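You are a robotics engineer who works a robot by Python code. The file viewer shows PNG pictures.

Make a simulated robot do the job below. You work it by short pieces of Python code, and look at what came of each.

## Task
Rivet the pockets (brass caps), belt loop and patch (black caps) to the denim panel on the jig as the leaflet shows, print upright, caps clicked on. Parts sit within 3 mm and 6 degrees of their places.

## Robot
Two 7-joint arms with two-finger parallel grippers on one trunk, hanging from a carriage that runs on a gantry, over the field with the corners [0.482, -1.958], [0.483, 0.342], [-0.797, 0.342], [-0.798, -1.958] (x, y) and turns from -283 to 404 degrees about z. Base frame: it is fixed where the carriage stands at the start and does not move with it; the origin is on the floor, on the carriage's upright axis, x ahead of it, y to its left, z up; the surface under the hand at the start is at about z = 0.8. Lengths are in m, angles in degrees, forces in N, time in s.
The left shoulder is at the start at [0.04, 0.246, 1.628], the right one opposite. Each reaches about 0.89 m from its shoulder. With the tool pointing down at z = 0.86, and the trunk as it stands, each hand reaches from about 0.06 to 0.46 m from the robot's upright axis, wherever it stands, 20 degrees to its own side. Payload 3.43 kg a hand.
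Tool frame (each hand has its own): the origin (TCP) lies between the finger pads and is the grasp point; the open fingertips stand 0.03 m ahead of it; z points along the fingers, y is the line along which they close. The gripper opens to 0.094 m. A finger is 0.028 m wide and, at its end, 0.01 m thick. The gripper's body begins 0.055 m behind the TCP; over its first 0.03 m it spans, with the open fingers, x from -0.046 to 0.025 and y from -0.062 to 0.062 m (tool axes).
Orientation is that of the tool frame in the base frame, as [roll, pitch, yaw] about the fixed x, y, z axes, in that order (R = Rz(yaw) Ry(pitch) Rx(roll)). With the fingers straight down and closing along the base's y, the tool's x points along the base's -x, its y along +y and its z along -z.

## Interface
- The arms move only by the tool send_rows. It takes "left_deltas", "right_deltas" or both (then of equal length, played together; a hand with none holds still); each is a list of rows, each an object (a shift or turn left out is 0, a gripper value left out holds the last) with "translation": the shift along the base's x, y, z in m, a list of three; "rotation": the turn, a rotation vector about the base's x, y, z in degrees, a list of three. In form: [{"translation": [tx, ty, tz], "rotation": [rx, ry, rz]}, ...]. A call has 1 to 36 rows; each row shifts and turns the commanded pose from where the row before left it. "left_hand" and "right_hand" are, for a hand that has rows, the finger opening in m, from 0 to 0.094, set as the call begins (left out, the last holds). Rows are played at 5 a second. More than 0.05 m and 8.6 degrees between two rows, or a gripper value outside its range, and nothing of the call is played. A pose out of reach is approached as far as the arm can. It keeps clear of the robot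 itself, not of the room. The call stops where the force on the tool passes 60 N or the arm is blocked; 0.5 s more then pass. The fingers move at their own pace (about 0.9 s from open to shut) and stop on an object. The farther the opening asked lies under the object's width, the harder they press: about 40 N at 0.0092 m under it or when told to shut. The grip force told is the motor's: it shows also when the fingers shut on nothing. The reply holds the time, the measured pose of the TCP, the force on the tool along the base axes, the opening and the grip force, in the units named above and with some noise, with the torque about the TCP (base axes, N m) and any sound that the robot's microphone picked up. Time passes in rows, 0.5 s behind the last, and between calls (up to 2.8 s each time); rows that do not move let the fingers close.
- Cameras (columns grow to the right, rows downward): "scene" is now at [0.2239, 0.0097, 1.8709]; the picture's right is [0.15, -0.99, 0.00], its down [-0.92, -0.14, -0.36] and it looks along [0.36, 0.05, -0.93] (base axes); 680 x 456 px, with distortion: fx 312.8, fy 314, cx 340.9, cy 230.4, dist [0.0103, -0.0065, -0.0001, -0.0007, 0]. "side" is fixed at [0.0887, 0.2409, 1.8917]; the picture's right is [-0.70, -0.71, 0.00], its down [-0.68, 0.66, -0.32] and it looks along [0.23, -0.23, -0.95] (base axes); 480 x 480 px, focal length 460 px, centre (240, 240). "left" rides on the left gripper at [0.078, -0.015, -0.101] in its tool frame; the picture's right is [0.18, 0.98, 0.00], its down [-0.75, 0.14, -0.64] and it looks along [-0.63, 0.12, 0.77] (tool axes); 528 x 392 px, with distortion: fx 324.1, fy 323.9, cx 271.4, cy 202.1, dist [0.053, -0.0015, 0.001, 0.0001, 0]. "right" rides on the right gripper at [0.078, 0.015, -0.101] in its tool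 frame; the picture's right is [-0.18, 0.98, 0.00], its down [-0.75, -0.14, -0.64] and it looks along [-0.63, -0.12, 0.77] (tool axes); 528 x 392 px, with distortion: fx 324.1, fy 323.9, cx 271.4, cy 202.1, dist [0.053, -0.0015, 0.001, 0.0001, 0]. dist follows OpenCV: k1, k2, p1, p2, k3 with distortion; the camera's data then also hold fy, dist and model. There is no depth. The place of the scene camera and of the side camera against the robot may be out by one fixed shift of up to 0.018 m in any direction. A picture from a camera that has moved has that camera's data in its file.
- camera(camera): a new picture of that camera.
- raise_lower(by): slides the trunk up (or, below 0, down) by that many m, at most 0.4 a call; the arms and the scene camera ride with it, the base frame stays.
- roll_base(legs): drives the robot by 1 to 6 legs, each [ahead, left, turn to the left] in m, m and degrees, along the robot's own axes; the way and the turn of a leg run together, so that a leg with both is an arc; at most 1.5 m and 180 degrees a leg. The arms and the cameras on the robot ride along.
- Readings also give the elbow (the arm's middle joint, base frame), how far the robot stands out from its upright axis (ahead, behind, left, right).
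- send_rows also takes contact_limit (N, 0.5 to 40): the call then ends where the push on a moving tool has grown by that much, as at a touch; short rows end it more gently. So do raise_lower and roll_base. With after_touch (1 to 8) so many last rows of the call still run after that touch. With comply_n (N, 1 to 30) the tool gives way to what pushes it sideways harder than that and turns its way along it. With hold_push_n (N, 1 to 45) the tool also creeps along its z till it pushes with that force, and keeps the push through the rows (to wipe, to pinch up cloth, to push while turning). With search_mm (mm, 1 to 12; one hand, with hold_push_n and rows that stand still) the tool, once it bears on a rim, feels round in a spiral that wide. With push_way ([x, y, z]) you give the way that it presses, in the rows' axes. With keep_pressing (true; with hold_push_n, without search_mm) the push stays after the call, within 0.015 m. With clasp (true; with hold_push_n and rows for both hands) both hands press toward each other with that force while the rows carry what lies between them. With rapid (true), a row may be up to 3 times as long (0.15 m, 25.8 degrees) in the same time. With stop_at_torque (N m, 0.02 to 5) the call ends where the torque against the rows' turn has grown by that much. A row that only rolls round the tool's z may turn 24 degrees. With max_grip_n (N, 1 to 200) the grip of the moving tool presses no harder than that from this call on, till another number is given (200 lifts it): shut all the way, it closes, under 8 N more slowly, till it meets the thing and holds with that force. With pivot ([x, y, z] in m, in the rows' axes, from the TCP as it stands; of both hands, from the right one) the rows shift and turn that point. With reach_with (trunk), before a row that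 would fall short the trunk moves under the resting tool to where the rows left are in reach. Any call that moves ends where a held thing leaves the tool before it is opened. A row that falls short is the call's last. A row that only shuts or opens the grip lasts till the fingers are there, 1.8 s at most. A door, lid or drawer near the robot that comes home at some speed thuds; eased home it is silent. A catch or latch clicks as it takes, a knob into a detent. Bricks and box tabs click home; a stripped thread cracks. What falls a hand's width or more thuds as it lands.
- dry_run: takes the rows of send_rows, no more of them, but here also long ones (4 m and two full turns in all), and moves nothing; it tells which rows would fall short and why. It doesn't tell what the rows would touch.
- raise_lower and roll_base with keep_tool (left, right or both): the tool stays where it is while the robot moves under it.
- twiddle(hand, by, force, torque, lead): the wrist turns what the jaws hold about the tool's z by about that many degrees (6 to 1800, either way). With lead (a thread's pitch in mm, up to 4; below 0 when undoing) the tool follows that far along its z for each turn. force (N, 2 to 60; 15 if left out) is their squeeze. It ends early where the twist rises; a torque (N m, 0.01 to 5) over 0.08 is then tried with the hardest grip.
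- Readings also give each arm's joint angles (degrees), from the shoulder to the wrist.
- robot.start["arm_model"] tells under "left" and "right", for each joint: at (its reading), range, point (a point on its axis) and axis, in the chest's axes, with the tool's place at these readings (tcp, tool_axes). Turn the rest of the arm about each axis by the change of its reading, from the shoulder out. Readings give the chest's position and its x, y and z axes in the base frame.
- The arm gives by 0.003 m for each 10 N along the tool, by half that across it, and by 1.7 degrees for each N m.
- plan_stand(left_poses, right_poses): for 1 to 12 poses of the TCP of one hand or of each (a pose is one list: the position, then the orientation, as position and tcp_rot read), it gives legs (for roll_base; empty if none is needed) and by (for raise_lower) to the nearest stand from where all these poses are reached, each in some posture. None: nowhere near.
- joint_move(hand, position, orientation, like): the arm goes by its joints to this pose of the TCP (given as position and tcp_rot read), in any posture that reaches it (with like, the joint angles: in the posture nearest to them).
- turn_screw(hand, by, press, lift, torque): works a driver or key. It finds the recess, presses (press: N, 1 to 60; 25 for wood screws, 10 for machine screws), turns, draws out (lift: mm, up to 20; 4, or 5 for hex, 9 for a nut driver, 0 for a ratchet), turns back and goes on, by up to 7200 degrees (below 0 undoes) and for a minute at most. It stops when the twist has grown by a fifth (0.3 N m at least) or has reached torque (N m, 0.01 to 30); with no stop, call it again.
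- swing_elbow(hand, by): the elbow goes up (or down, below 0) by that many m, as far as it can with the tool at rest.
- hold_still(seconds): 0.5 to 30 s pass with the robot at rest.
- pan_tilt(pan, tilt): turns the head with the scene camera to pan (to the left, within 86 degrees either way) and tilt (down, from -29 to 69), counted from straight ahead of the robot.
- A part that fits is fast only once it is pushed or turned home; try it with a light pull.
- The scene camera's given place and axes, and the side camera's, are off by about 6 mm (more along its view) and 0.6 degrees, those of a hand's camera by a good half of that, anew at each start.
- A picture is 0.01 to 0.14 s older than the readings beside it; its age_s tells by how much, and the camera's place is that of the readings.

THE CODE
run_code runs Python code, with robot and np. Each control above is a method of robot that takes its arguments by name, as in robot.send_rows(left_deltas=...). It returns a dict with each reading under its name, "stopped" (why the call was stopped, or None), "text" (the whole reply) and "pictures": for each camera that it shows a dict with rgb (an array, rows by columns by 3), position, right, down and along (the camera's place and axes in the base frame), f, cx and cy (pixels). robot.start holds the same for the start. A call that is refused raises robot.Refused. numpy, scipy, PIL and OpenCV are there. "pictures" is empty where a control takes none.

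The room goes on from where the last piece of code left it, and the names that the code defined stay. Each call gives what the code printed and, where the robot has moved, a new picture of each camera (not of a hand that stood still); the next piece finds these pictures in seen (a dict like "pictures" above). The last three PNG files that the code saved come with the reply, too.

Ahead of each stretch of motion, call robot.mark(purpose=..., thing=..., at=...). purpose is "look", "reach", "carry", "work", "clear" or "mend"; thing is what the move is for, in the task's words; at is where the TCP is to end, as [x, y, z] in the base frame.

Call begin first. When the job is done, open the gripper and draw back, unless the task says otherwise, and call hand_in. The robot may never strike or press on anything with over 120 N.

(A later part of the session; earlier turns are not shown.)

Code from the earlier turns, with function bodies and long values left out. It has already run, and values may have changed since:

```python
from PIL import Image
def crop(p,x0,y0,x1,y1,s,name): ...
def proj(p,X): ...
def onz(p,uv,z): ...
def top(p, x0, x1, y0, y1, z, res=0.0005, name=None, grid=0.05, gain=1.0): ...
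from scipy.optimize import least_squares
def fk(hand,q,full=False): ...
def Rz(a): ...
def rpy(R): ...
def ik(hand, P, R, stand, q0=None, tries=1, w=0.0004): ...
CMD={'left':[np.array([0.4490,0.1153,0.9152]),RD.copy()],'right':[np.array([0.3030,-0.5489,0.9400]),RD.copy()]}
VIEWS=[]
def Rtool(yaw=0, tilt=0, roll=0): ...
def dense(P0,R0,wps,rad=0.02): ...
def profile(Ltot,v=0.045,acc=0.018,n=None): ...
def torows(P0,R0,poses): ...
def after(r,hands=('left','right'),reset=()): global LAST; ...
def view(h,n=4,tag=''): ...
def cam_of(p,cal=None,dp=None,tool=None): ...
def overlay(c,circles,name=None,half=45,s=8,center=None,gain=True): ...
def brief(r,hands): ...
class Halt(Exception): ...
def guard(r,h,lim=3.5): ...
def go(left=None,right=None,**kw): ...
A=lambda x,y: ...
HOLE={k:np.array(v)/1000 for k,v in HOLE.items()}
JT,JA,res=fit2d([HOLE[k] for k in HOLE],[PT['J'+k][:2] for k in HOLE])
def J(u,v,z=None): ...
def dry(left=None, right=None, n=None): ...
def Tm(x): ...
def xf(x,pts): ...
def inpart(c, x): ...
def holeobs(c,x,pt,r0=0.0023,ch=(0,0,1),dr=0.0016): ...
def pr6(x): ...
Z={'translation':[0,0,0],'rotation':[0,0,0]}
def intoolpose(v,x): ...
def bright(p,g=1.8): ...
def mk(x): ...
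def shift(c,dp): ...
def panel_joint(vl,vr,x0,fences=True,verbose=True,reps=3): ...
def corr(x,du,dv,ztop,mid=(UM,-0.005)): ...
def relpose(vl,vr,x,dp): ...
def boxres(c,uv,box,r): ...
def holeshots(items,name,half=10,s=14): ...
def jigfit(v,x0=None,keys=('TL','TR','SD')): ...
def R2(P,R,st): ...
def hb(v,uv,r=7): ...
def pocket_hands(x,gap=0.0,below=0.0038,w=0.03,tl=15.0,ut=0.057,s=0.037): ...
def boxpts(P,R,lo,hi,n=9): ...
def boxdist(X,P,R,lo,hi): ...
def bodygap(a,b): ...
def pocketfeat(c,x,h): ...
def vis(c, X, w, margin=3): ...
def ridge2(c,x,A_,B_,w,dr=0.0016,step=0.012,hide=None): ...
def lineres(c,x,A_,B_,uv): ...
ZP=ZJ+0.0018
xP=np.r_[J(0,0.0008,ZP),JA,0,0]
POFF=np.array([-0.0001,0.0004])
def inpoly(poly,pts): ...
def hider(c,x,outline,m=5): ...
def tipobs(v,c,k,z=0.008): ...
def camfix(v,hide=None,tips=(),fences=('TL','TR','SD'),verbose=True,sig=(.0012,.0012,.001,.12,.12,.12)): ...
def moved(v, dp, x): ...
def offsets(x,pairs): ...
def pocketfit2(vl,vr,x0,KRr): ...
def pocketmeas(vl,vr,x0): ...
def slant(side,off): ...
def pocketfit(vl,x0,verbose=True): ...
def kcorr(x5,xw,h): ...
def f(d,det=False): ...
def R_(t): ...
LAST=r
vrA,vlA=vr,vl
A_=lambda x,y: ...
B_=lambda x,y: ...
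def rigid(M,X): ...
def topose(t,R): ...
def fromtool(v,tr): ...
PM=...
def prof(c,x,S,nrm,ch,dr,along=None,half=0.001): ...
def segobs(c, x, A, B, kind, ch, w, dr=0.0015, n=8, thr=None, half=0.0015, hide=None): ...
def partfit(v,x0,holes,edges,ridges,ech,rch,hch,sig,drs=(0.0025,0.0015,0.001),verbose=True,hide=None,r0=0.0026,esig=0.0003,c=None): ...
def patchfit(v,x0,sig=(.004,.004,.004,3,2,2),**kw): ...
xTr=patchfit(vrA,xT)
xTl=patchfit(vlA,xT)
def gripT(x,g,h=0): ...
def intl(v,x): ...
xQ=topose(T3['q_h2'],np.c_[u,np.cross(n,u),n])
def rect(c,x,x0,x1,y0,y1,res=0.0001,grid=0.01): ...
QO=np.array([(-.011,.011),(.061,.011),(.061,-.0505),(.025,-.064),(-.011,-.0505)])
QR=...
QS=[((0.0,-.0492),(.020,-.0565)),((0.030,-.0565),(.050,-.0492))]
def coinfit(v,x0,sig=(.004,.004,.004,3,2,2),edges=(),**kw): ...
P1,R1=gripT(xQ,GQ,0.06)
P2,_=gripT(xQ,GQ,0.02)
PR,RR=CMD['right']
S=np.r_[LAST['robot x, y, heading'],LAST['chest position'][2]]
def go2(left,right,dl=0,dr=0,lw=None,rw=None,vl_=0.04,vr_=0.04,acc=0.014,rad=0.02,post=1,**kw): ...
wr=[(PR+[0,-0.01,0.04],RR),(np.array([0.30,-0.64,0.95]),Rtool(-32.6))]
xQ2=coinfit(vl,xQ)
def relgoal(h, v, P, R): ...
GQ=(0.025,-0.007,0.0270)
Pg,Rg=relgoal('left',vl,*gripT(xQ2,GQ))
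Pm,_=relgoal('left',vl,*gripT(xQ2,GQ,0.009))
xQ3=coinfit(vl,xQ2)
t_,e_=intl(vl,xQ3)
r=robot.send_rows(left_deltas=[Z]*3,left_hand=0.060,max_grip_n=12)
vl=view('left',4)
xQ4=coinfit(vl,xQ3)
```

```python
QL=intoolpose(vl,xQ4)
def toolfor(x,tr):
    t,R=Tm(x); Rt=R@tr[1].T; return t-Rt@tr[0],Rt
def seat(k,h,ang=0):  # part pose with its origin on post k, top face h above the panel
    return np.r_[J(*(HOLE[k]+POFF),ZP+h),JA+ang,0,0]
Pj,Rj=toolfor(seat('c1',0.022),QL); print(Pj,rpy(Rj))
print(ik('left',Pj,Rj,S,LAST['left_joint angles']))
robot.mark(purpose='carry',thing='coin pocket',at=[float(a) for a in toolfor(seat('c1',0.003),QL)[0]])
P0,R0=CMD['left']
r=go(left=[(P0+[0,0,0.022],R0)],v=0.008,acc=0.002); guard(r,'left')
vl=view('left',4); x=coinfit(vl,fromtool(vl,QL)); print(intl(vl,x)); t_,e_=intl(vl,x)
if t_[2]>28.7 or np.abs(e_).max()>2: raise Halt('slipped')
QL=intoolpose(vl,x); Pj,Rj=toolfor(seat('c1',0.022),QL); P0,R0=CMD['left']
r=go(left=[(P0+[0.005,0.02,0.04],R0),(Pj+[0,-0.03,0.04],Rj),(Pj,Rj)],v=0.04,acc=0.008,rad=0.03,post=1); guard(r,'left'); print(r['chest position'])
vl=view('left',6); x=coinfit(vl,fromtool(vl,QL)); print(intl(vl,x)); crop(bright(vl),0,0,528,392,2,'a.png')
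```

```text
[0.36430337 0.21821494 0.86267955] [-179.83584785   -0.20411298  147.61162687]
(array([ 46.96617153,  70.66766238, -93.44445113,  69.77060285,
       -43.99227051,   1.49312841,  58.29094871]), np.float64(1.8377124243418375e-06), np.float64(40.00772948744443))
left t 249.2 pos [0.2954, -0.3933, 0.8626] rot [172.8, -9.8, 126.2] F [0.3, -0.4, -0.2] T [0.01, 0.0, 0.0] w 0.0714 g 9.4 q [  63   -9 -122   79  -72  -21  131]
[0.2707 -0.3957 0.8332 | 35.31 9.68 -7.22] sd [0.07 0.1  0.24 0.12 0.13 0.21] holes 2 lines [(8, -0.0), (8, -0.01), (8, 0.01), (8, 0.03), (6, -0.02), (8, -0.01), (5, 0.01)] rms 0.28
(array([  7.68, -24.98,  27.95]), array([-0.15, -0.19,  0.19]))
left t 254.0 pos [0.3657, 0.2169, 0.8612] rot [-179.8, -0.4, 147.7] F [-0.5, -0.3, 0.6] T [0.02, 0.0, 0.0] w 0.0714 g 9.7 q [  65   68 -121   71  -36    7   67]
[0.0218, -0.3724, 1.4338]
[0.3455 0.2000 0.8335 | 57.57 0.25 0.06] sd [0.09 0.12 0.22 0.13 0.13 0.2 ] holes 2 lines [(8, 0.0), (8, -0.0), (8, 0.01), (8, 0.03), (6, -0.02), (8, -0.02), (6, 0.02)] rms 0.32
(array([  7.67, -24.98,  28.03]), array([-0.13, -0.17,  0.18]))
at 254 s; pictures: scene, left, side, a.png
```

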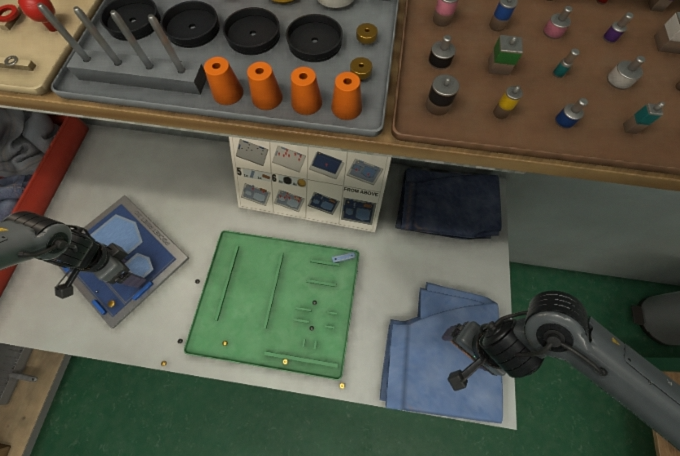

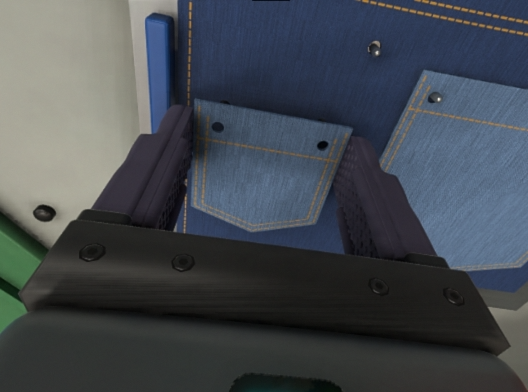

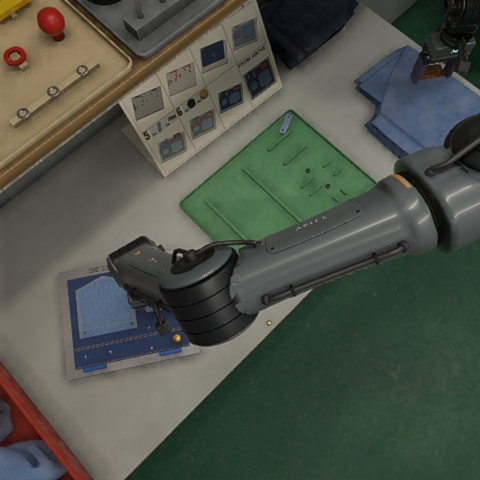

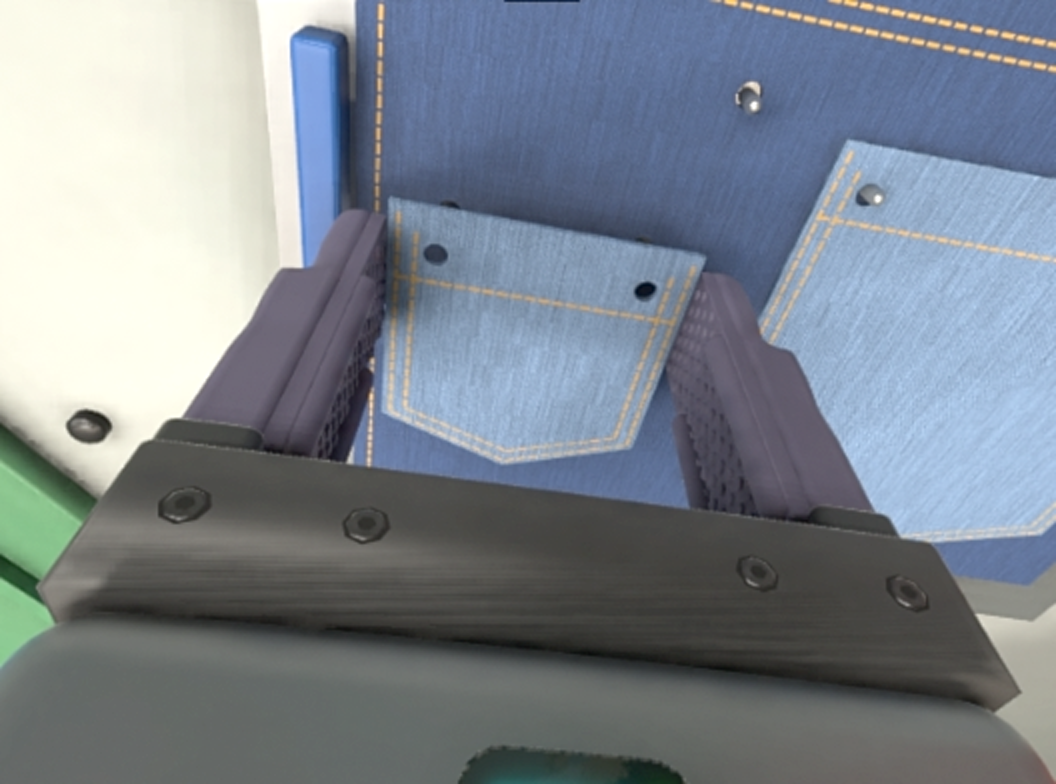

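```python
hid=hider(cam_of(vl),x,QO); dp=camfix(vl,hid,tips=('l2','p1'),fences=('SD',))
xw=moved(vl,dp,x); print(pr6(xw)); offsets(xw,(('c1','c1'),('c2','c2')))
def postov(v,dp,keys,name,half=14,s=12):
    c=shift(cam_of(v),dp); ims=[]
    for k in keys:
        X=J(*(HOLE[k]+POFF),ZP); ims.append(overlay(c,[(X,0.0017),(X+[0,0,0.0055],0.0017),(X+[0,0,0.0072],0.0002),(xf(xP,HOLE[k])[0],0.0026)],half=half,s=s))
    Image.fromarray(np.hstack(ims)).save(name)
postov(vl,dp,('l2','p1','c1','c2'),'a.png')
```

```text
camfix left [-0.13  0.27  0.12  0.   -0.    0.06] [(4, -0.2), (2, -0.2), (3, -0.4), (63, 0.1), (2, -0.2), (2, 0.4)]
[0.3454 0.2003 0.8337 | 57.63 0.25 0.06]
   c1 offset u,v / height over panel mm [-0.2 -1.4 20.9]
   c2 offset u,v / height over panel mm [-0.2 -1.2 20.8]
at 254 s; pictures: a.png
```

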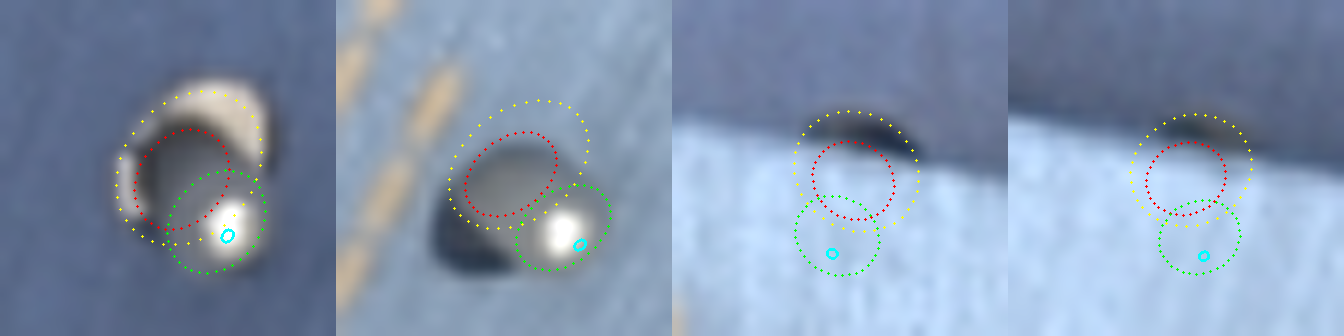

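```python
def step_to(h,v,xw,goal,mid=0.5,vv=0.004,lim=2.0,**kw):
    # move the held part from its measured pose xw to the pose goal
    t0,R0=Tm(xw); t1,R1=Tm(goal); c=cam_of(v); M=R1@R0.T; P=CMD[h][0]; d=(t1+M@(c['P']-t0))-c['P']; R=M@CMD[h][1]
    return go(**{h:[(P+d*[1,1,mid],R),(P+d,R)]},v=vv,acc=0.0015,rad=0.003,post=2,contact_limit=lim,**kw)
r=step_to('left',vl,xw,seat('c1',0.0100))
def coinmeas():
    global vl,x,dp,xw
    vl=view('left',6); x=coinfit(vl,fromtool(vl,QL),verbose=False); print(intl(vl,x)); dp=camfix(vl,hider(cam_of(vl),x,QO),tips=('l2','p1'),fences=('SD',))
    xw=moved(vl,dp,x); print(pr6(xw)); offsets(xw,(('c1','c1'),('c2','c2'))); postov(vl,dp,('l2','p1','c1','c2'),'a.png')
coinmeas(); print(r.get('left_mean force'))
```

```text
left t 255.7 pos [0.3637, 0.2179, 0.8517] rot [179.8, 0.0, 147.1] F [0.3, 0.2, 0.5] T [0.0, -0.01, -0.03] w 0.0714 g 9.4 q [  63   67 -121   69  -34    7   67]
(array([  7.64, -25.  ,  28.11]), array([-0.22, -0.2 ,  0.17]))
camfix left [-0.    0.66  0.54  0.01  0.01  0.11] [(5, -0.2), (3, -0.1), (3, -0.3), (60, 0.1), (2, -0.2), (2, 0.5)]
[0.3446 0.2023 0.8234 | 57.13 -0.17 -0.41]
   c1 offset u,v / height over panel mm [ 1.1  0.4 10.6]
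   c2 offset u,v / height over panel mm [ 1.1  0.2 11. ]
[0.06, 0.25, -0.54]
at 256 s; pictures: scene, left, side, a.png
```

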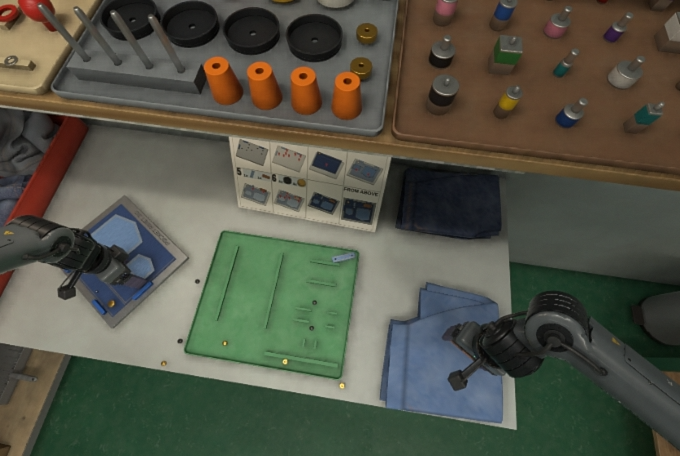

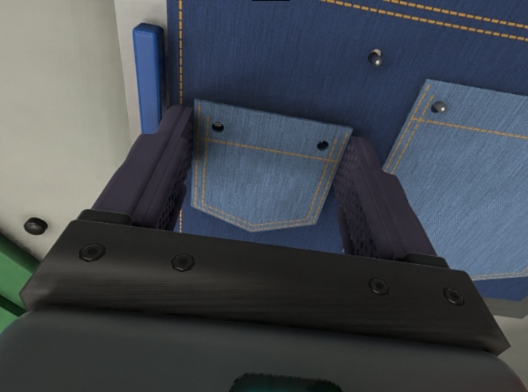

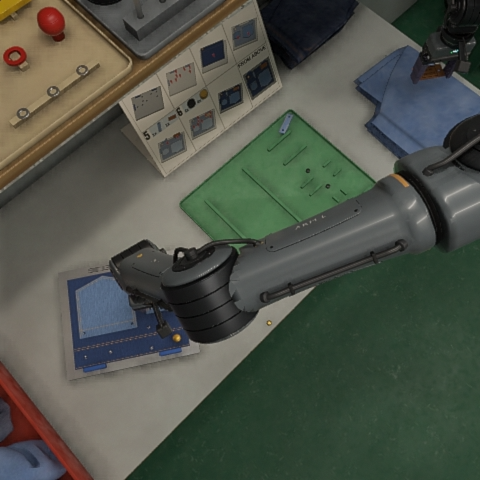

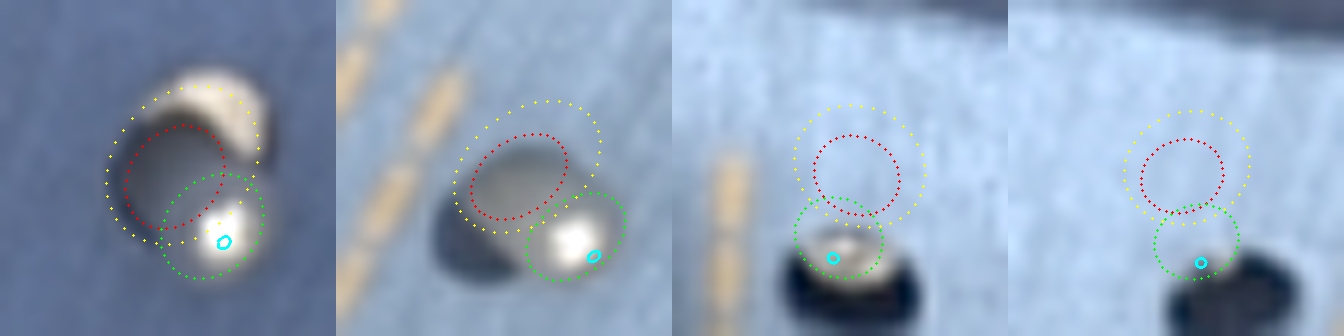

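```python
g=seat('c1',0.0032); g[:3]+=Rz(JA)@[0.0004,0,0]; g[3]=57.3
r=step_to('left',vl,xw,g,mid=0.15,vv=0.0025); print(r.get('left_mean force'))
coinmeas(); crop(bright(vl),120,10,460,250,3,'b.png')
```

```text
left t 257.6 pos [0.3658, 0.2174, 0.8438] rot [-179.6, -0.1, 147.3] F [-1.2, 0.0, -0.2] T [0.03, -0.04, -0.01] w 0.0714 g 9.2 q [  62   66 -120   67  -33    8   67]
STOPPED stopped in row 7 (left hand): the force on the tool changed by as much as was asked; the commanded pose now li
None
(array([  7.64, -25.  ,  28.08]), array([-0.21, -0.16,  0.17]))
camfix left [ 0.29  0.72  0.52  0.01 -0.    0.05] [(5, -0.1), (2, -0.0), (3, -0.3), (63, 0.0), (2, -0.1), (2, 0.5)]
[0.3452 0.2016 0.8165 | 57.21 -0.05 0.26]
   c1 offset u,v / height over panel mm [ 0.8 -0.5  3.7]
   c2 offset u,v / height over panel mm [ 0.8 -0.7  3.5]
at 258 s; pictures: scene, left, side, a.png, b.png
```

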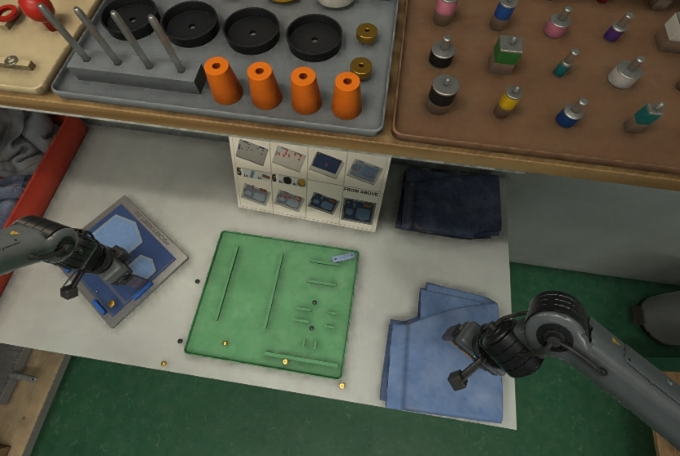

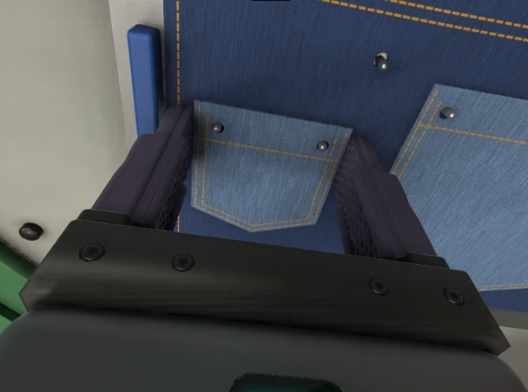

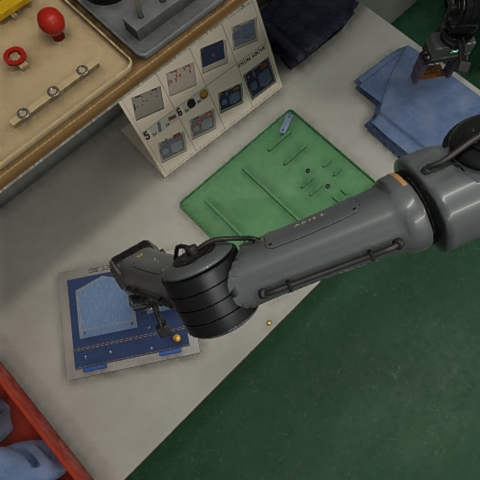

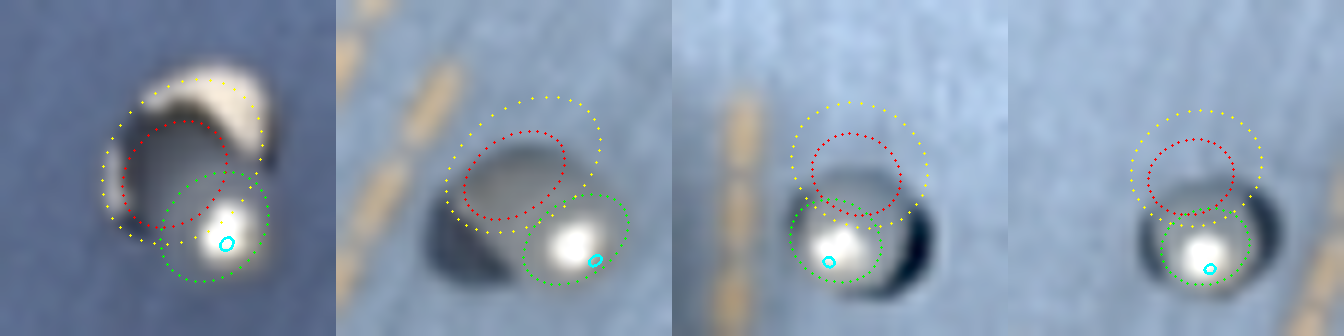

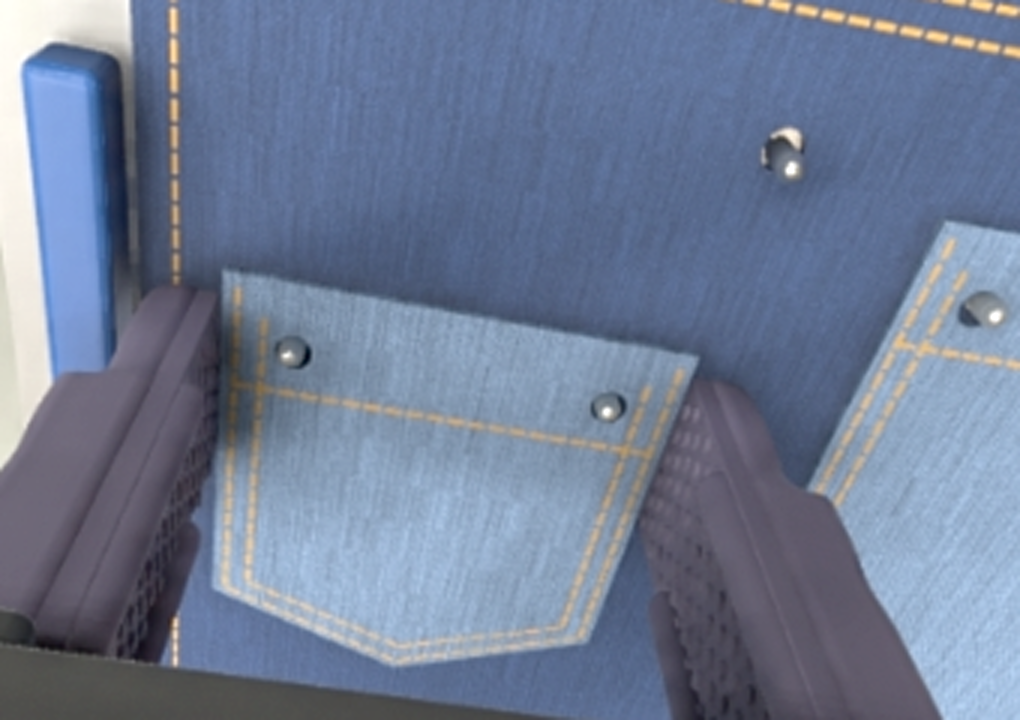

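```python
robot.mark(purpose='clear',thing='coin pocket',at=[float(a) for a in CMD['left'][0]+[0,0,0.04]])
r=robot.send_rows(left_deltas=[Z]*2,left_hand=0.0755); after(r); brief(r,['left'])
coinmeas()
Xp=np.array([0.50,-0.344,0.809]); L=[]
for v in VIEWS:
    c=cam_of(v); d=np.linalg.norm(c['position']-Xp)
    if (Xp-c['position'])@c['along']<0.05 or d>0.33: continue
    pts=np.array([[0.4906,-0.3221,0.811],[0.5092,-0.3664,0.807]]); ok=vis(c,pts,v['w'])
    if ok.all(): L.append(v['id']); print(v['id'],v['hand'],round(d,3),c['position'].round(3),proj(c,pts).round().tolist())
L=L[-6:] if len(L)>6 else L
ims=[top(bright(cam_of(VIEWS[i])),0.44,0.55,-0.41,-0.28,0.81,0.0003,None,0.02) for i in L]
while len(ims)%3: ims.append(0*ims[0])
Image.fromarray(np.vstack([np.hstack(ims[i:i+3]) for i in range(0,len(ims),3)])).save('b.png'); print(L)
```

```text
left t 258.5 pos [0.3659, 0.2173, 0.8438] rot [-179.6, -0.1, 147.3] F [0.0, 0.3, 0.2] T [0.01, -0.01, -0.03] w 0.0754 g 0.1 q [  62   66 -120   67  -33    8   67]
(array([  7.64, -24.8 ,  28.76]), array([-0.32, -0.61,  0.14]))
camfix left [ 0.25  0.63  0.5   0.01 -0.01  0.04] [(5, -0.1), (2, -0.1), (4, -1.1), (63, 0.1), (2, -0.0), (2, 0.8)]
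[0.3454 0.2016 0.8158 | 57.21 -0.51 0.13]
   c1 offset u,v / height over panel mm [ 0.9 -0.6  3. ]
   c2 offset u,v / height over panel mm [ 0.9 -0.8  2.9]
73 left 0.254 [ 0.512 -0.197  1.015] [[294.0, 168.0], [319.0, 212.0]]
75 left 0.167 [ 0.568 -0.325  0.96 ] [[214.0, 95.0], [314.0, 89.0]]
76 right 0.249 [ 0.308 -0.412  0.952] [[108.0, 198.0], [43.0, 144.0]]
77 left 0.167 [ 0.568 -0.325  0.96 ] [[215.0, 95.0], [315.0, 89.0]]
78 right 0.249 [ 0.308 -0.412  0.952] [[108.0, 198.0], [43.0, 144.0]]
79 left 0.173 [ 0.516 -0.425  0.961] [[175.0, 175.0], [148.0, 83.0]]
80 right 0.259 [ 0.29  -0.405  0.948] [[100.0, 200.0], [39.0, 146.0]]
82 right 0.252 [ 0.291 -0.408  0.934] [[88.0, 216.0], [23.0, 161.0]]
84 right 0.249 [ 0.294 -0.408  0.933] [[87.0, 218.0], [21.0, 162.0]]
85 left 0.182 [ 0.511 -0.428  0.97 ] [[170.0, 162.0], [144.0, 72.0]]
86 right 0.262 [ 0.293 -0.41   0.955] [[113.0, 192.0], [54.0, 140.0]]
87 left 0.236 [ 0.386 -0.231  0.982] [[437.0, 10.0], [463.0, 66.0]]
[80, 82, 84, 85, 86, 87]
at 259 s; pictures: scene, left, side, a.png, b.png
```

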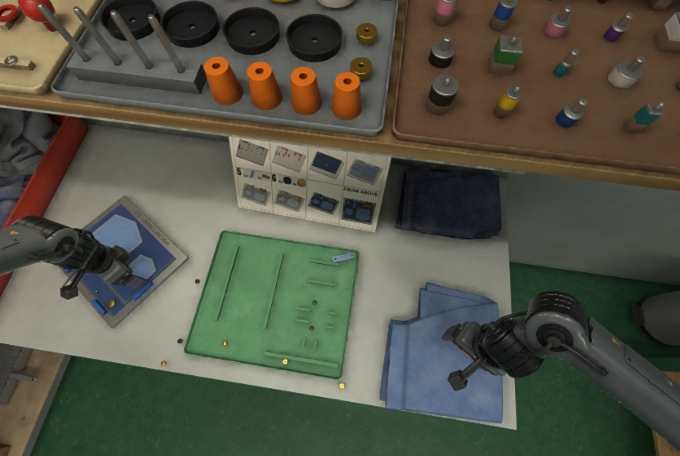

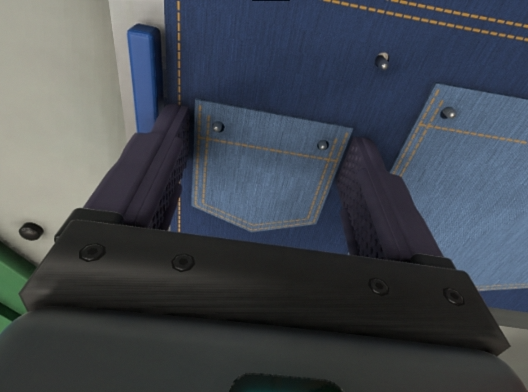

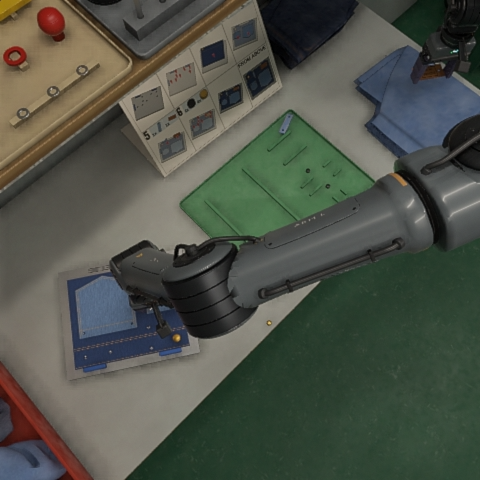

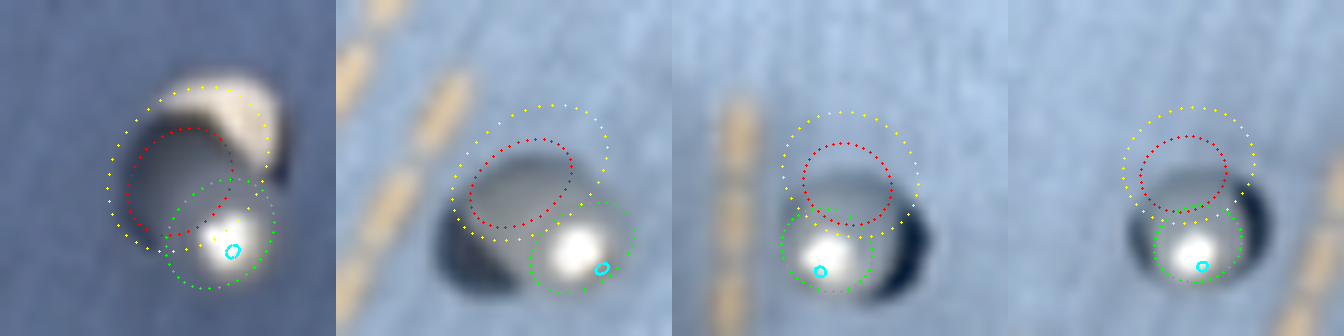

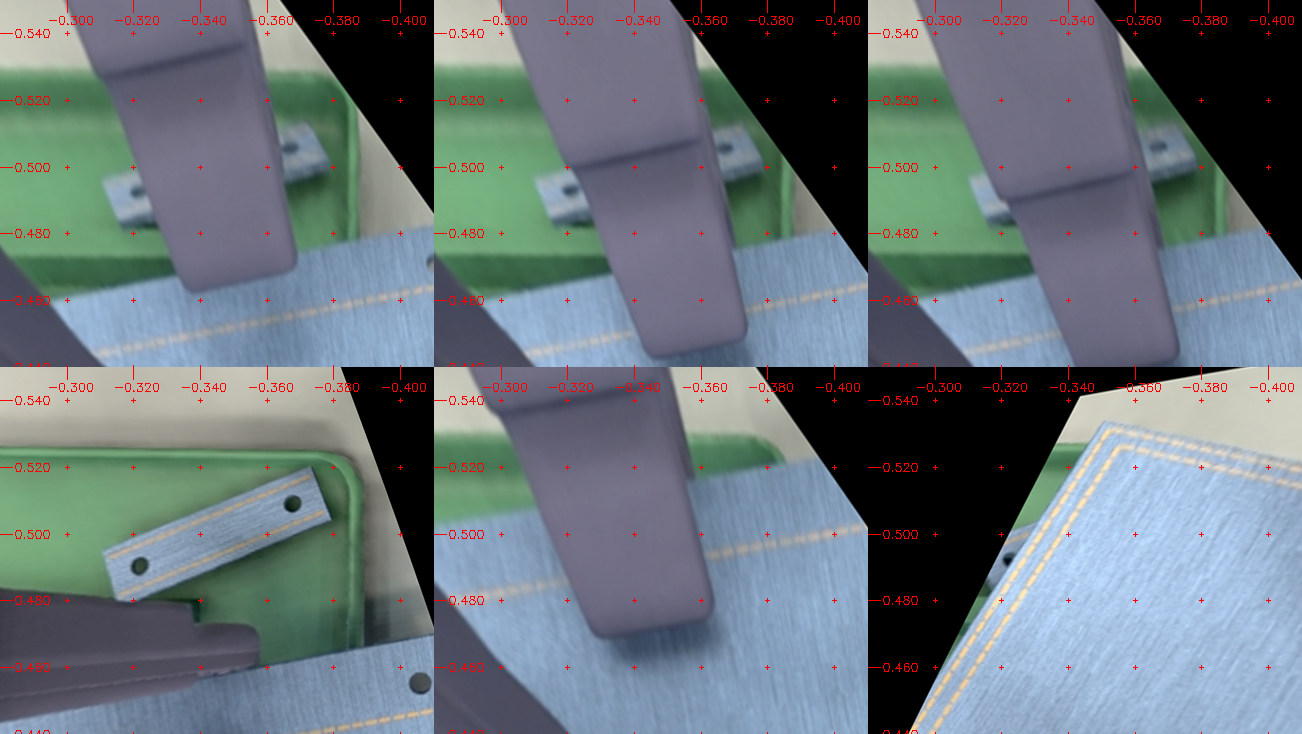

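```python
vQ=vl
ims=[top(bright(cam_of(VIEWS[i])),0.45,0.54,-0.40,-0.28,0.81,0.0002,None,0.02) for i in (73,75,79,85)]
Image.fromarray(np.vstack([np.hstack(ims[:2]),np.hstack(ims[2:])])).save('a.png')
crop(bright(VIEWS[75]),170,50,370,160,6,'b.png'); crop(bright(VIEWS[79]),115,50,215,210,6,'c.png')
```

```text
at 259 s; pictures: a.png, b.png, c.png
```

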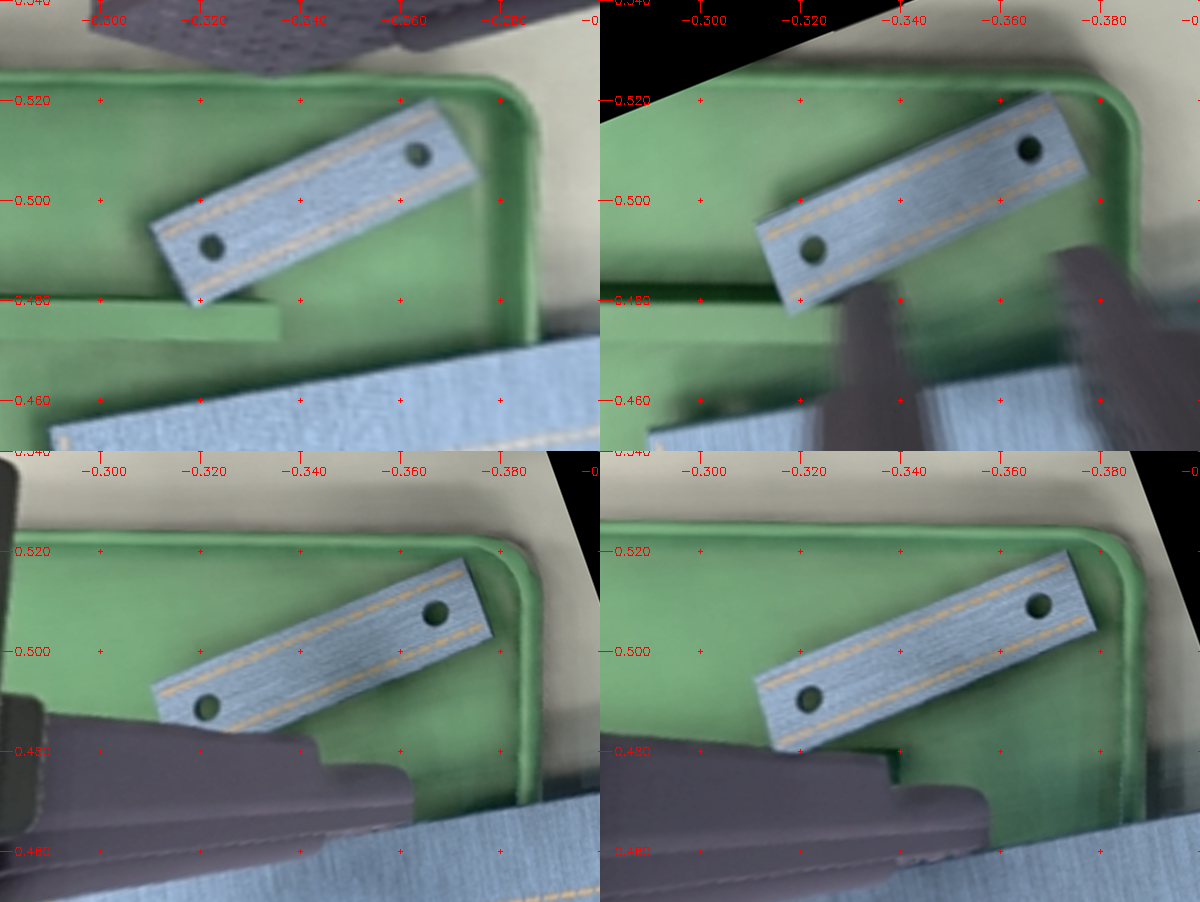

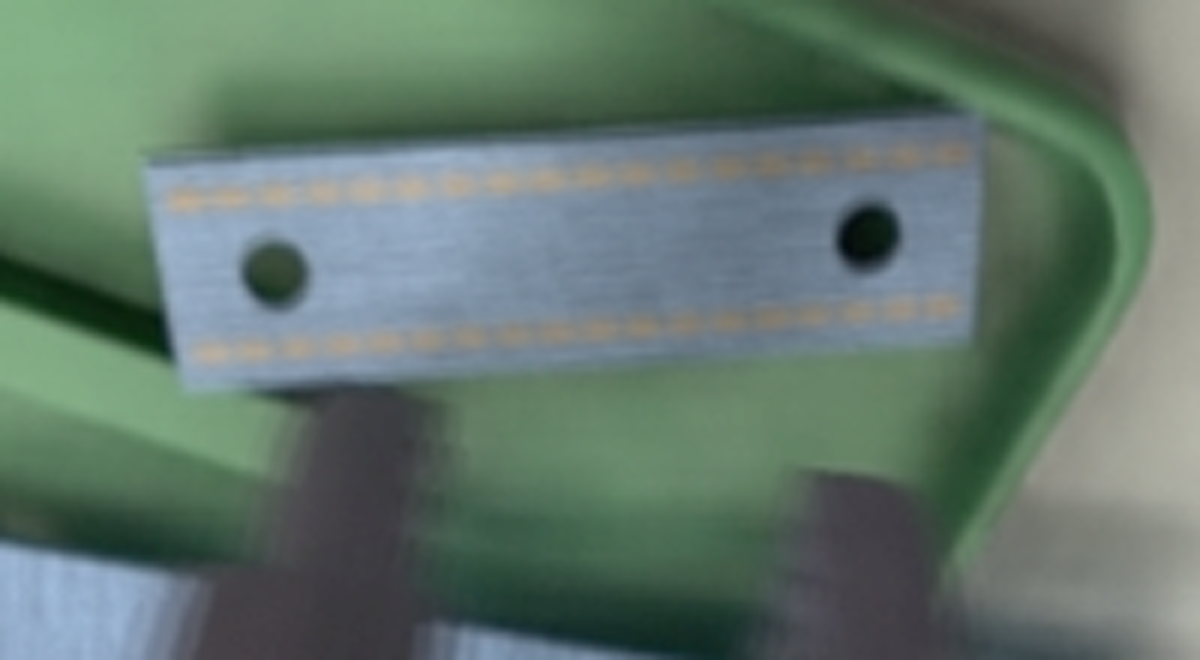

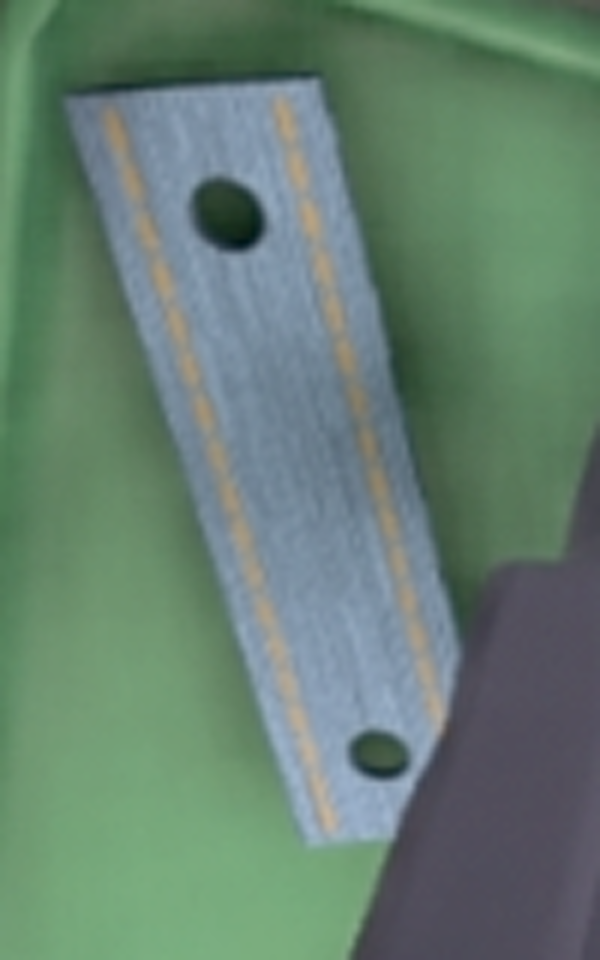

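```python
LH=[np.array([-.024,0]),np.array([.024,0])]; LO=np.array([(-.033,-.0085),(.033,-.0085),(.033,.0085),(-.033,.0085)])
LR=[((-.028,-.0057),(.028,-.0057)),((-.028,.0057),(.028,.0057))]
LE=[((-.030,-.0085),(.030,-.0085)),((.033,-.006),(.033,.006)),((.030,.0085),(-.030,.0085)),((-.033,.006),(-.033,-.006))]
def loopfit(v,x0,sig=(.004,.004,.004,3,1.5,1.5),edges=None,**kw): return partfit(v,x0,LH,LE if edges is None else edges,LR,(0,0,1),(1,0.6,-0.8),(0,0,1),sig,drs=(0.002,0.0015,0.001),**kw)
xL=np.array([0.4999,-0.3443,0.8094,112.8,0,-6.2])
for i in (73,75,85): xl=loopfit(VIEWS[i],xL)
Image.fromarray(rect(cam_of(VIEWS[85]),xl,-0.045,0.045,-0.03,0.03,0.0001)).save('a.png')
S=np.r_[LAST['robot x, y, heading'],LAST['chest position'][2]]; q=LAST['left_joint angles']
for yaw,tilt,yj,tj in ((112.8,-25,147.4,-31),(112.8-360,-25,-32.6,-31),(-67.2,25,-32.6,31),(-67.2,-28,-32.6,-22)):
    for P,R in (([0.491,-0.323,0.838],Rtool(yaw,tilt)),(J(.063,.063,0.846),Rtool(yj,tj))):
        for q0 in (q,np.r_[q[:6],q[6]-180]):
            q_,e,m=ik('left',P,R,S,q0); print(yaw,tilt,np.round(P,2),q_.round(),round(e,4),round(m),(fk('left',q_,True)[2][3]+[S[0],S[1],S[3]]).round(2))
```

```text
[0.5006 -0.3372 0.8185 | 112.27 9.98 -7.79] sd [0.1  0.85 1.23 0.21 1.29 0.44] holes 2 lines [(8, -0.07), (8, 0.01), (8, -0.18), (8, 0.01), (5, -0.02), (6, -0.02)] rms 1.08
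[0.5001 -0.3448 0.8098 | 112.52 15.85 -7.11] sd [0.21 0.12 0.39 0.48 2.26 1.2 ] holes 2 lines [(8, -0.11), (8, 0.08), (7, -0.2), (8, 0.06), (5, -0.15), (7, 0.07)] rms 1.60
[0.4999 -0.3455 0.8111 | 112.51 0.49 -2.54] sd [0.05 0.4  0.9  0.14 1.38 0.72] holes 2 lines [(8, 0.09), (4, 0.09), (6, -0.26), (8, 0.03), (8, -0.05), (7, -0.02)] rms 0.58
112.8 -25 [ 0.49 -0.32  0.84] [  6.  -6.  -3.  72. -37. -62. 152.] 0.0 17 [ 0.13 -0.16  1.1 ]
112.8 -25 [ 0.49 -0.32  0.84] [  50.   25.  -95.   73.  -33.  -14. -124.] 0.0 48 [ 0.31 -0.01  1.23]
112.8 -25 [0.33 0.29 0.85] [  27.   72. -100.   51.   13.   36. -110.] 0.0 47 [0.12 0.19 1.31]
112.8 -25 [0.33 0.29 0.85] [  25.   72.  -97.   52.   11.   36. -112.] 0.0 50 [0.11 0.19 1.31]
-247.2 -25 [ 0.49 -0.32  0.84] [  6.  -6.  -3.  72. -37. -62. 152.] 0.0 17 [ 0.13 -0.16  1.1 ]
-247.2 -25 [ 0.49 -0.32  0.84] [  50.   25.  -95.   73.  -33.  -14. -124.] 0.0 48 [ 0.31 -0.01  1.23]
-247.2 -25 [0.33 0.29 0.85] [  52.   45. -112.   28.  -65.    6.   51.] 0.0 19 [0.26 0.09 1.26]
-247.2 -25 [0.33 0.29 0.85] [  59.   39. -147.   91.  -84.  -59. -172.] 0.2842 0 [0.28 0.07 1.27]
-67.2 25 [ 0.49 -0.32  0.84] [ 43.  25. -83.  72. -38. -19.  48.] 0.0 46 [ 0.29 -0.01  1.2 ]
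-67.2 25 [ 0.49 -0.32  0.84] [ 36.  24. -69.  71. -42. -24.  39.] 0.0 42 [ 0.26 -0.02  1.18]
-67.2 25 [0.33 0.29 0.85] [ 20.  72. -88.  52.   6.  36.  63.] 0.0 50 [0.11 0.19 1.31]
-67.2 25 [0.33 0.29 0.85] [  38.   41. -147.   69.  -84. -115. -137.] 0.2468 0 [0.2  0.09 1.21]
-67.2 -28 [ 0.49 -0.32  0.84] [  60.  -23. -147.   22.  -68.   21.   83.] 0.0257 0 [ 0.31 -0.27  1.26]
-67.2 -28 [ 0.49 -0.32  0.84] [ 35. -12. -40.  32. -15. -91. -15.] 0.0 11 [ 0.27 -0.22  1.18]
-67.2 -28 [0.33 0.29 0.85] [  52.   56. -106.   43.  -58.    3.   53.] 0.0 26 [0.23 0.14 1.29]
-67.2 -28 [0.33 0.29 0.85] [  58.   40. -147.   92.  -84.  -66. -172.] 0.2761 0 [0.28 0.08 1.27]
at 259 s; pictures: a.png
```

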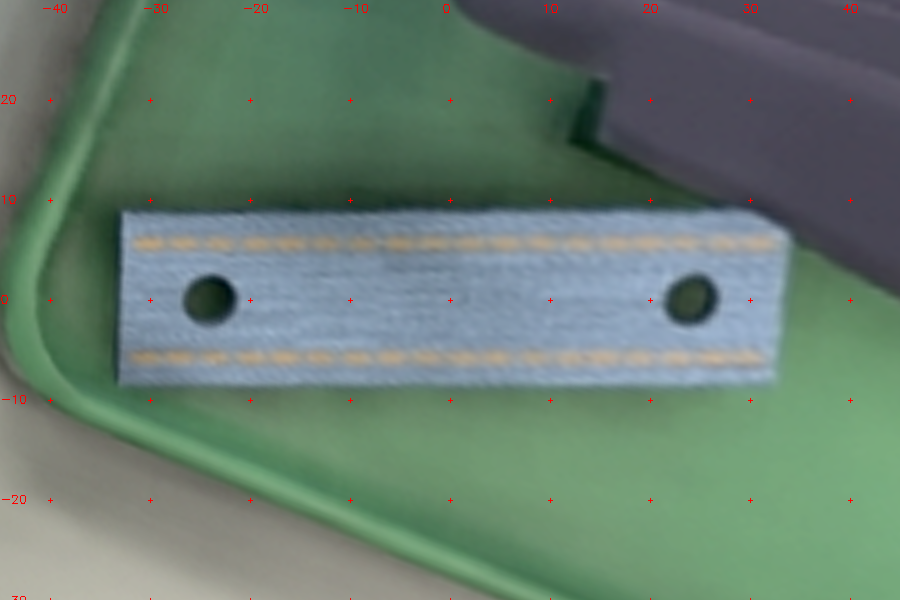

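```python
def loopjoint(vs,x0,xs=None):
    D=[]
    for j,v in enumerate(vs):
        c=cam_of(v); xi=xs[j] if xs else loopfit(v,x0,verbose=False); d=dict(c=c,e=[],r=[],h=[])
        for i,(A,B) in enumerate(LE):
            uv,E=segobs(c,xi,A,B,'edge',(0,0,1),v['w'],0.001,n=10)
            if len(uv): d['e'].append((i,uv))
        for i,(A,B) in enumerate(LR):
            uv,E=segobs(c,xi,A,B,'ridge',(1,0.6,-0.8),v['w'],0.001,half=0.003,n=10)
            if len(uv): d['r'].append((i,uv))
        for h in LH:
            if vis(c,xf(xi,h),v['w'],7)[0]:
                uv,rr,ql=holeobs(c,xi,h,r0=0.0026,ch=(0,0,1),dr=0.001)
                if ql>0.5: d['h'].append((h,uv))
        D.append(d)
    def f(p):
        x=p[:6]; L,W,Sd=p[6:9]; R=[]
        for j,d in enumerate(D):
            o=p[9+3*j:12+3*j]; xi=np.r_[x[:3]+o,x[3:]]; q=inpart(d['c'],xi); R.append(o/0.001)
            for i,uv in d['e']: X=onz(q,uv,0); R.append([X[:,1]+W,X[:,0]-L,X[:,1]-W,X[:,0]+L][i]/0.0003)
            for i,uv in d['r']: X=onz(q,uv,0); R.append((X[:,1]-[-Sd,Sd][i])/0.00012)
            for h,uv in d['h']: R.append((onz(q,uv,0)[0,:2]-h)/0.00012)
        return np.concatenate(R)
    o=least_squares(f,np.r_[x0,.033,.0085,.0057,np.zeros(3*len(D))],x_scale=[.001]*3+[1]*3+[.001]*(3+3*len(D)),loss='soft_l1')
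    sd=np.sqrt(np.diag(np.linalg.inv(o.jac.T@o.jac))); print(pr6(o.x[:6]),sd[3:6].round(2),(o.x[6:]*1000).round(2),np.sqrt(np.mean(o.fun**2)))
    return o.x
p=loopjoint([VIEWS[i] for i in (73,75,79,85)],xL); xL=p[:6]; print(xf(xL,LO).round(4))
```

```text
[0.4995 -0.3442 0.8089 | 113.18 9.65 -4.48] [0.05 0.54 0.15] [33.05  8.99  6.    0.39  0.34 -0.1   0.13 -0.42 -0.05 -1.32  0.46 -0.16
  0.32 -0.37  0.32] 0.4376017596292266
[[ 0.5199 -0.3712  0.8049]
 [ 0.4944 -0.3105  0.81  ]
 [ 0.4791 -0.3172  0.8129]
 [ 0.5046 -0.3779  0.8078]]
at 259 s; pictures: none, as the robot has not moved
```

```python
LE=[((-.030,-.009),(.030,-.009)),((.033,-.006),(.033,.006)),((.030,.009),(-.030,.009)),((-.033,.006),(-.033,-.006))]; LR=[((-.028,-.006),(.028,-.006)),((-.028,.006),(.028,.006))]; LO=np.array([(-.033,-.009),(.033,-.009),(.033,.009),(-.033,.009)])
def loopgrip(x,th,ac,depth,roll=None):
    # hand leans towards the loop's +a by th (relative to the loop); camera on the -a side; low fingertip corner at a=ac, 'depth' under the top face
    x=np.array(x,float); t,R=Tm(x); t0=t.copy()
    if roll is not None: x[4]=roll; t,R=Tm(x)
    Rl=Rtool(0,-th); Rt=R@Rl; corner=t0+R@[ac,0,-depth]
    return corner-Rt@[-0.0138,0,0.030],Rt
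def fingerpts(P,R,w):
    out=[]
    for s in (-1,1):
        g=np.array([(a,s*(w/2+b),c) for a in np.linspace(-.0138,.0138,29) for b in (0,.0025,.005,.0075,.010) for c in np.linspace(.012,.030,19) if abs(a)>.0137 or c>.0299 or b in(0,.010)]); out.append(g@R.T+P)
    return np.vstack(out)
def boxd(X,lo,hi): return np.linalg.norm(np.maximum(np.maximum(np.array(lo)-X,X-np.array(hi)),0),axis=1).min()
def loopeval(x,P,R,w):
    X=np.vstack([fingerpts(P,R,w),fingerpts(P,R,0.018)]); res=[X[:,2].min()-0.8035,boxd(X,(0.5228,-1,0),(0.527,1,0.812)),boxd(X,(0.472,-0.336,0),(0.480,0,0.811))]
    for s in (-1,1):
        a=np.linspace(-.033,.033,331); L=(xf(x,np.c_[a,0*a+s*.009,0*a-.0009])-P)@R; ok=(np.abs(L[:,0])<.0138)&(L[:,2]<.030); res.append(ok.sum()*0.0002)
    return np.round(np.array(res)*1000,1)
print(np.round(loopgrip(xL,25,.009,.004,5)[1],2),np.round(Rtool(113,-25),2))
for th in (20,25,30):
  for ac in (.008,.010,.012):
    for roll in (3,6):
        dep=0.004
        for it in range(2): e=loopeval(xL,*loopgrip(xL,th,ac,dep,roll),0.0215); dep+=e[0]/1000-0.0003
        print(th,ac,roll,round(dep*1000,1),loopeval(xL,*loopgrip(xL,th,ac,dep,roll),0.0215))
```

```text
[[ 0.4  -0.91  0.06]
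 [-0.85 -0.4  -0.35]
 [ 0.35  0.09 -0.93]] [[ 0.35 -0.92  0.17]
 [-0.83 -0.39 -0.39]
 [ 0.42  0.   -0.91]]
20 0.008 3 4.7 [ 0.3  0.   5.3  8.6 15. ]
20 0.008 6 3.6 [ 0.3  0.   5.9  6.6 10.2]
20 0.01 3 4.8 [ 0.3  0.   3.4  9.  15.4]
20 0.01 6 3.7 [ 0.3  0.   4.   7.  10.6]
20 0.012 3 5.0 [ 0.3  0.   1.5  9.4 16. ]
20 0.012 6 3.9 [ 0.3  0.   2.1  7.6 11.2]
25 0.008 3 4.7 [ 0.3  0.   4.7  7.2 12.8]
25 0.008 6 3.6 [0.3 0.  5.4 5.6 8.6]
25 0.01 3 4.8 [ 0.3  0.   2.8  7.4 13. ]
25 0.01 6 3.7 [0.3 0.  3.6 5.8 8.8]
25 0.012 3 5.0 [ 0.3  0.2  1.1  8.  13.4]
25 0.012 6 3.9 [0.3 0.  1.8 6.2 9.4]
30 0.008 3 4.7 [ 0.3  0.4  4.   6.4 11.2]
30 0.008 6 3.6 [0.3 0.2 4.9 5.  7.6]
30 0.01 3 4.8 [ 0.3  1.   2.3  6.6 11.6]
30 0.01 6 3.7 [0.3 0.8 3.1 5.2 7.8]
30 0.012 3 5.0 [ 0.3  1.6  0.7  7.2 11.8]
30 0.012 6 3.9 [0.3 1.4 1.5 5.6 8.4]
at 259 s; pictures: none, as the robot has not moved
```

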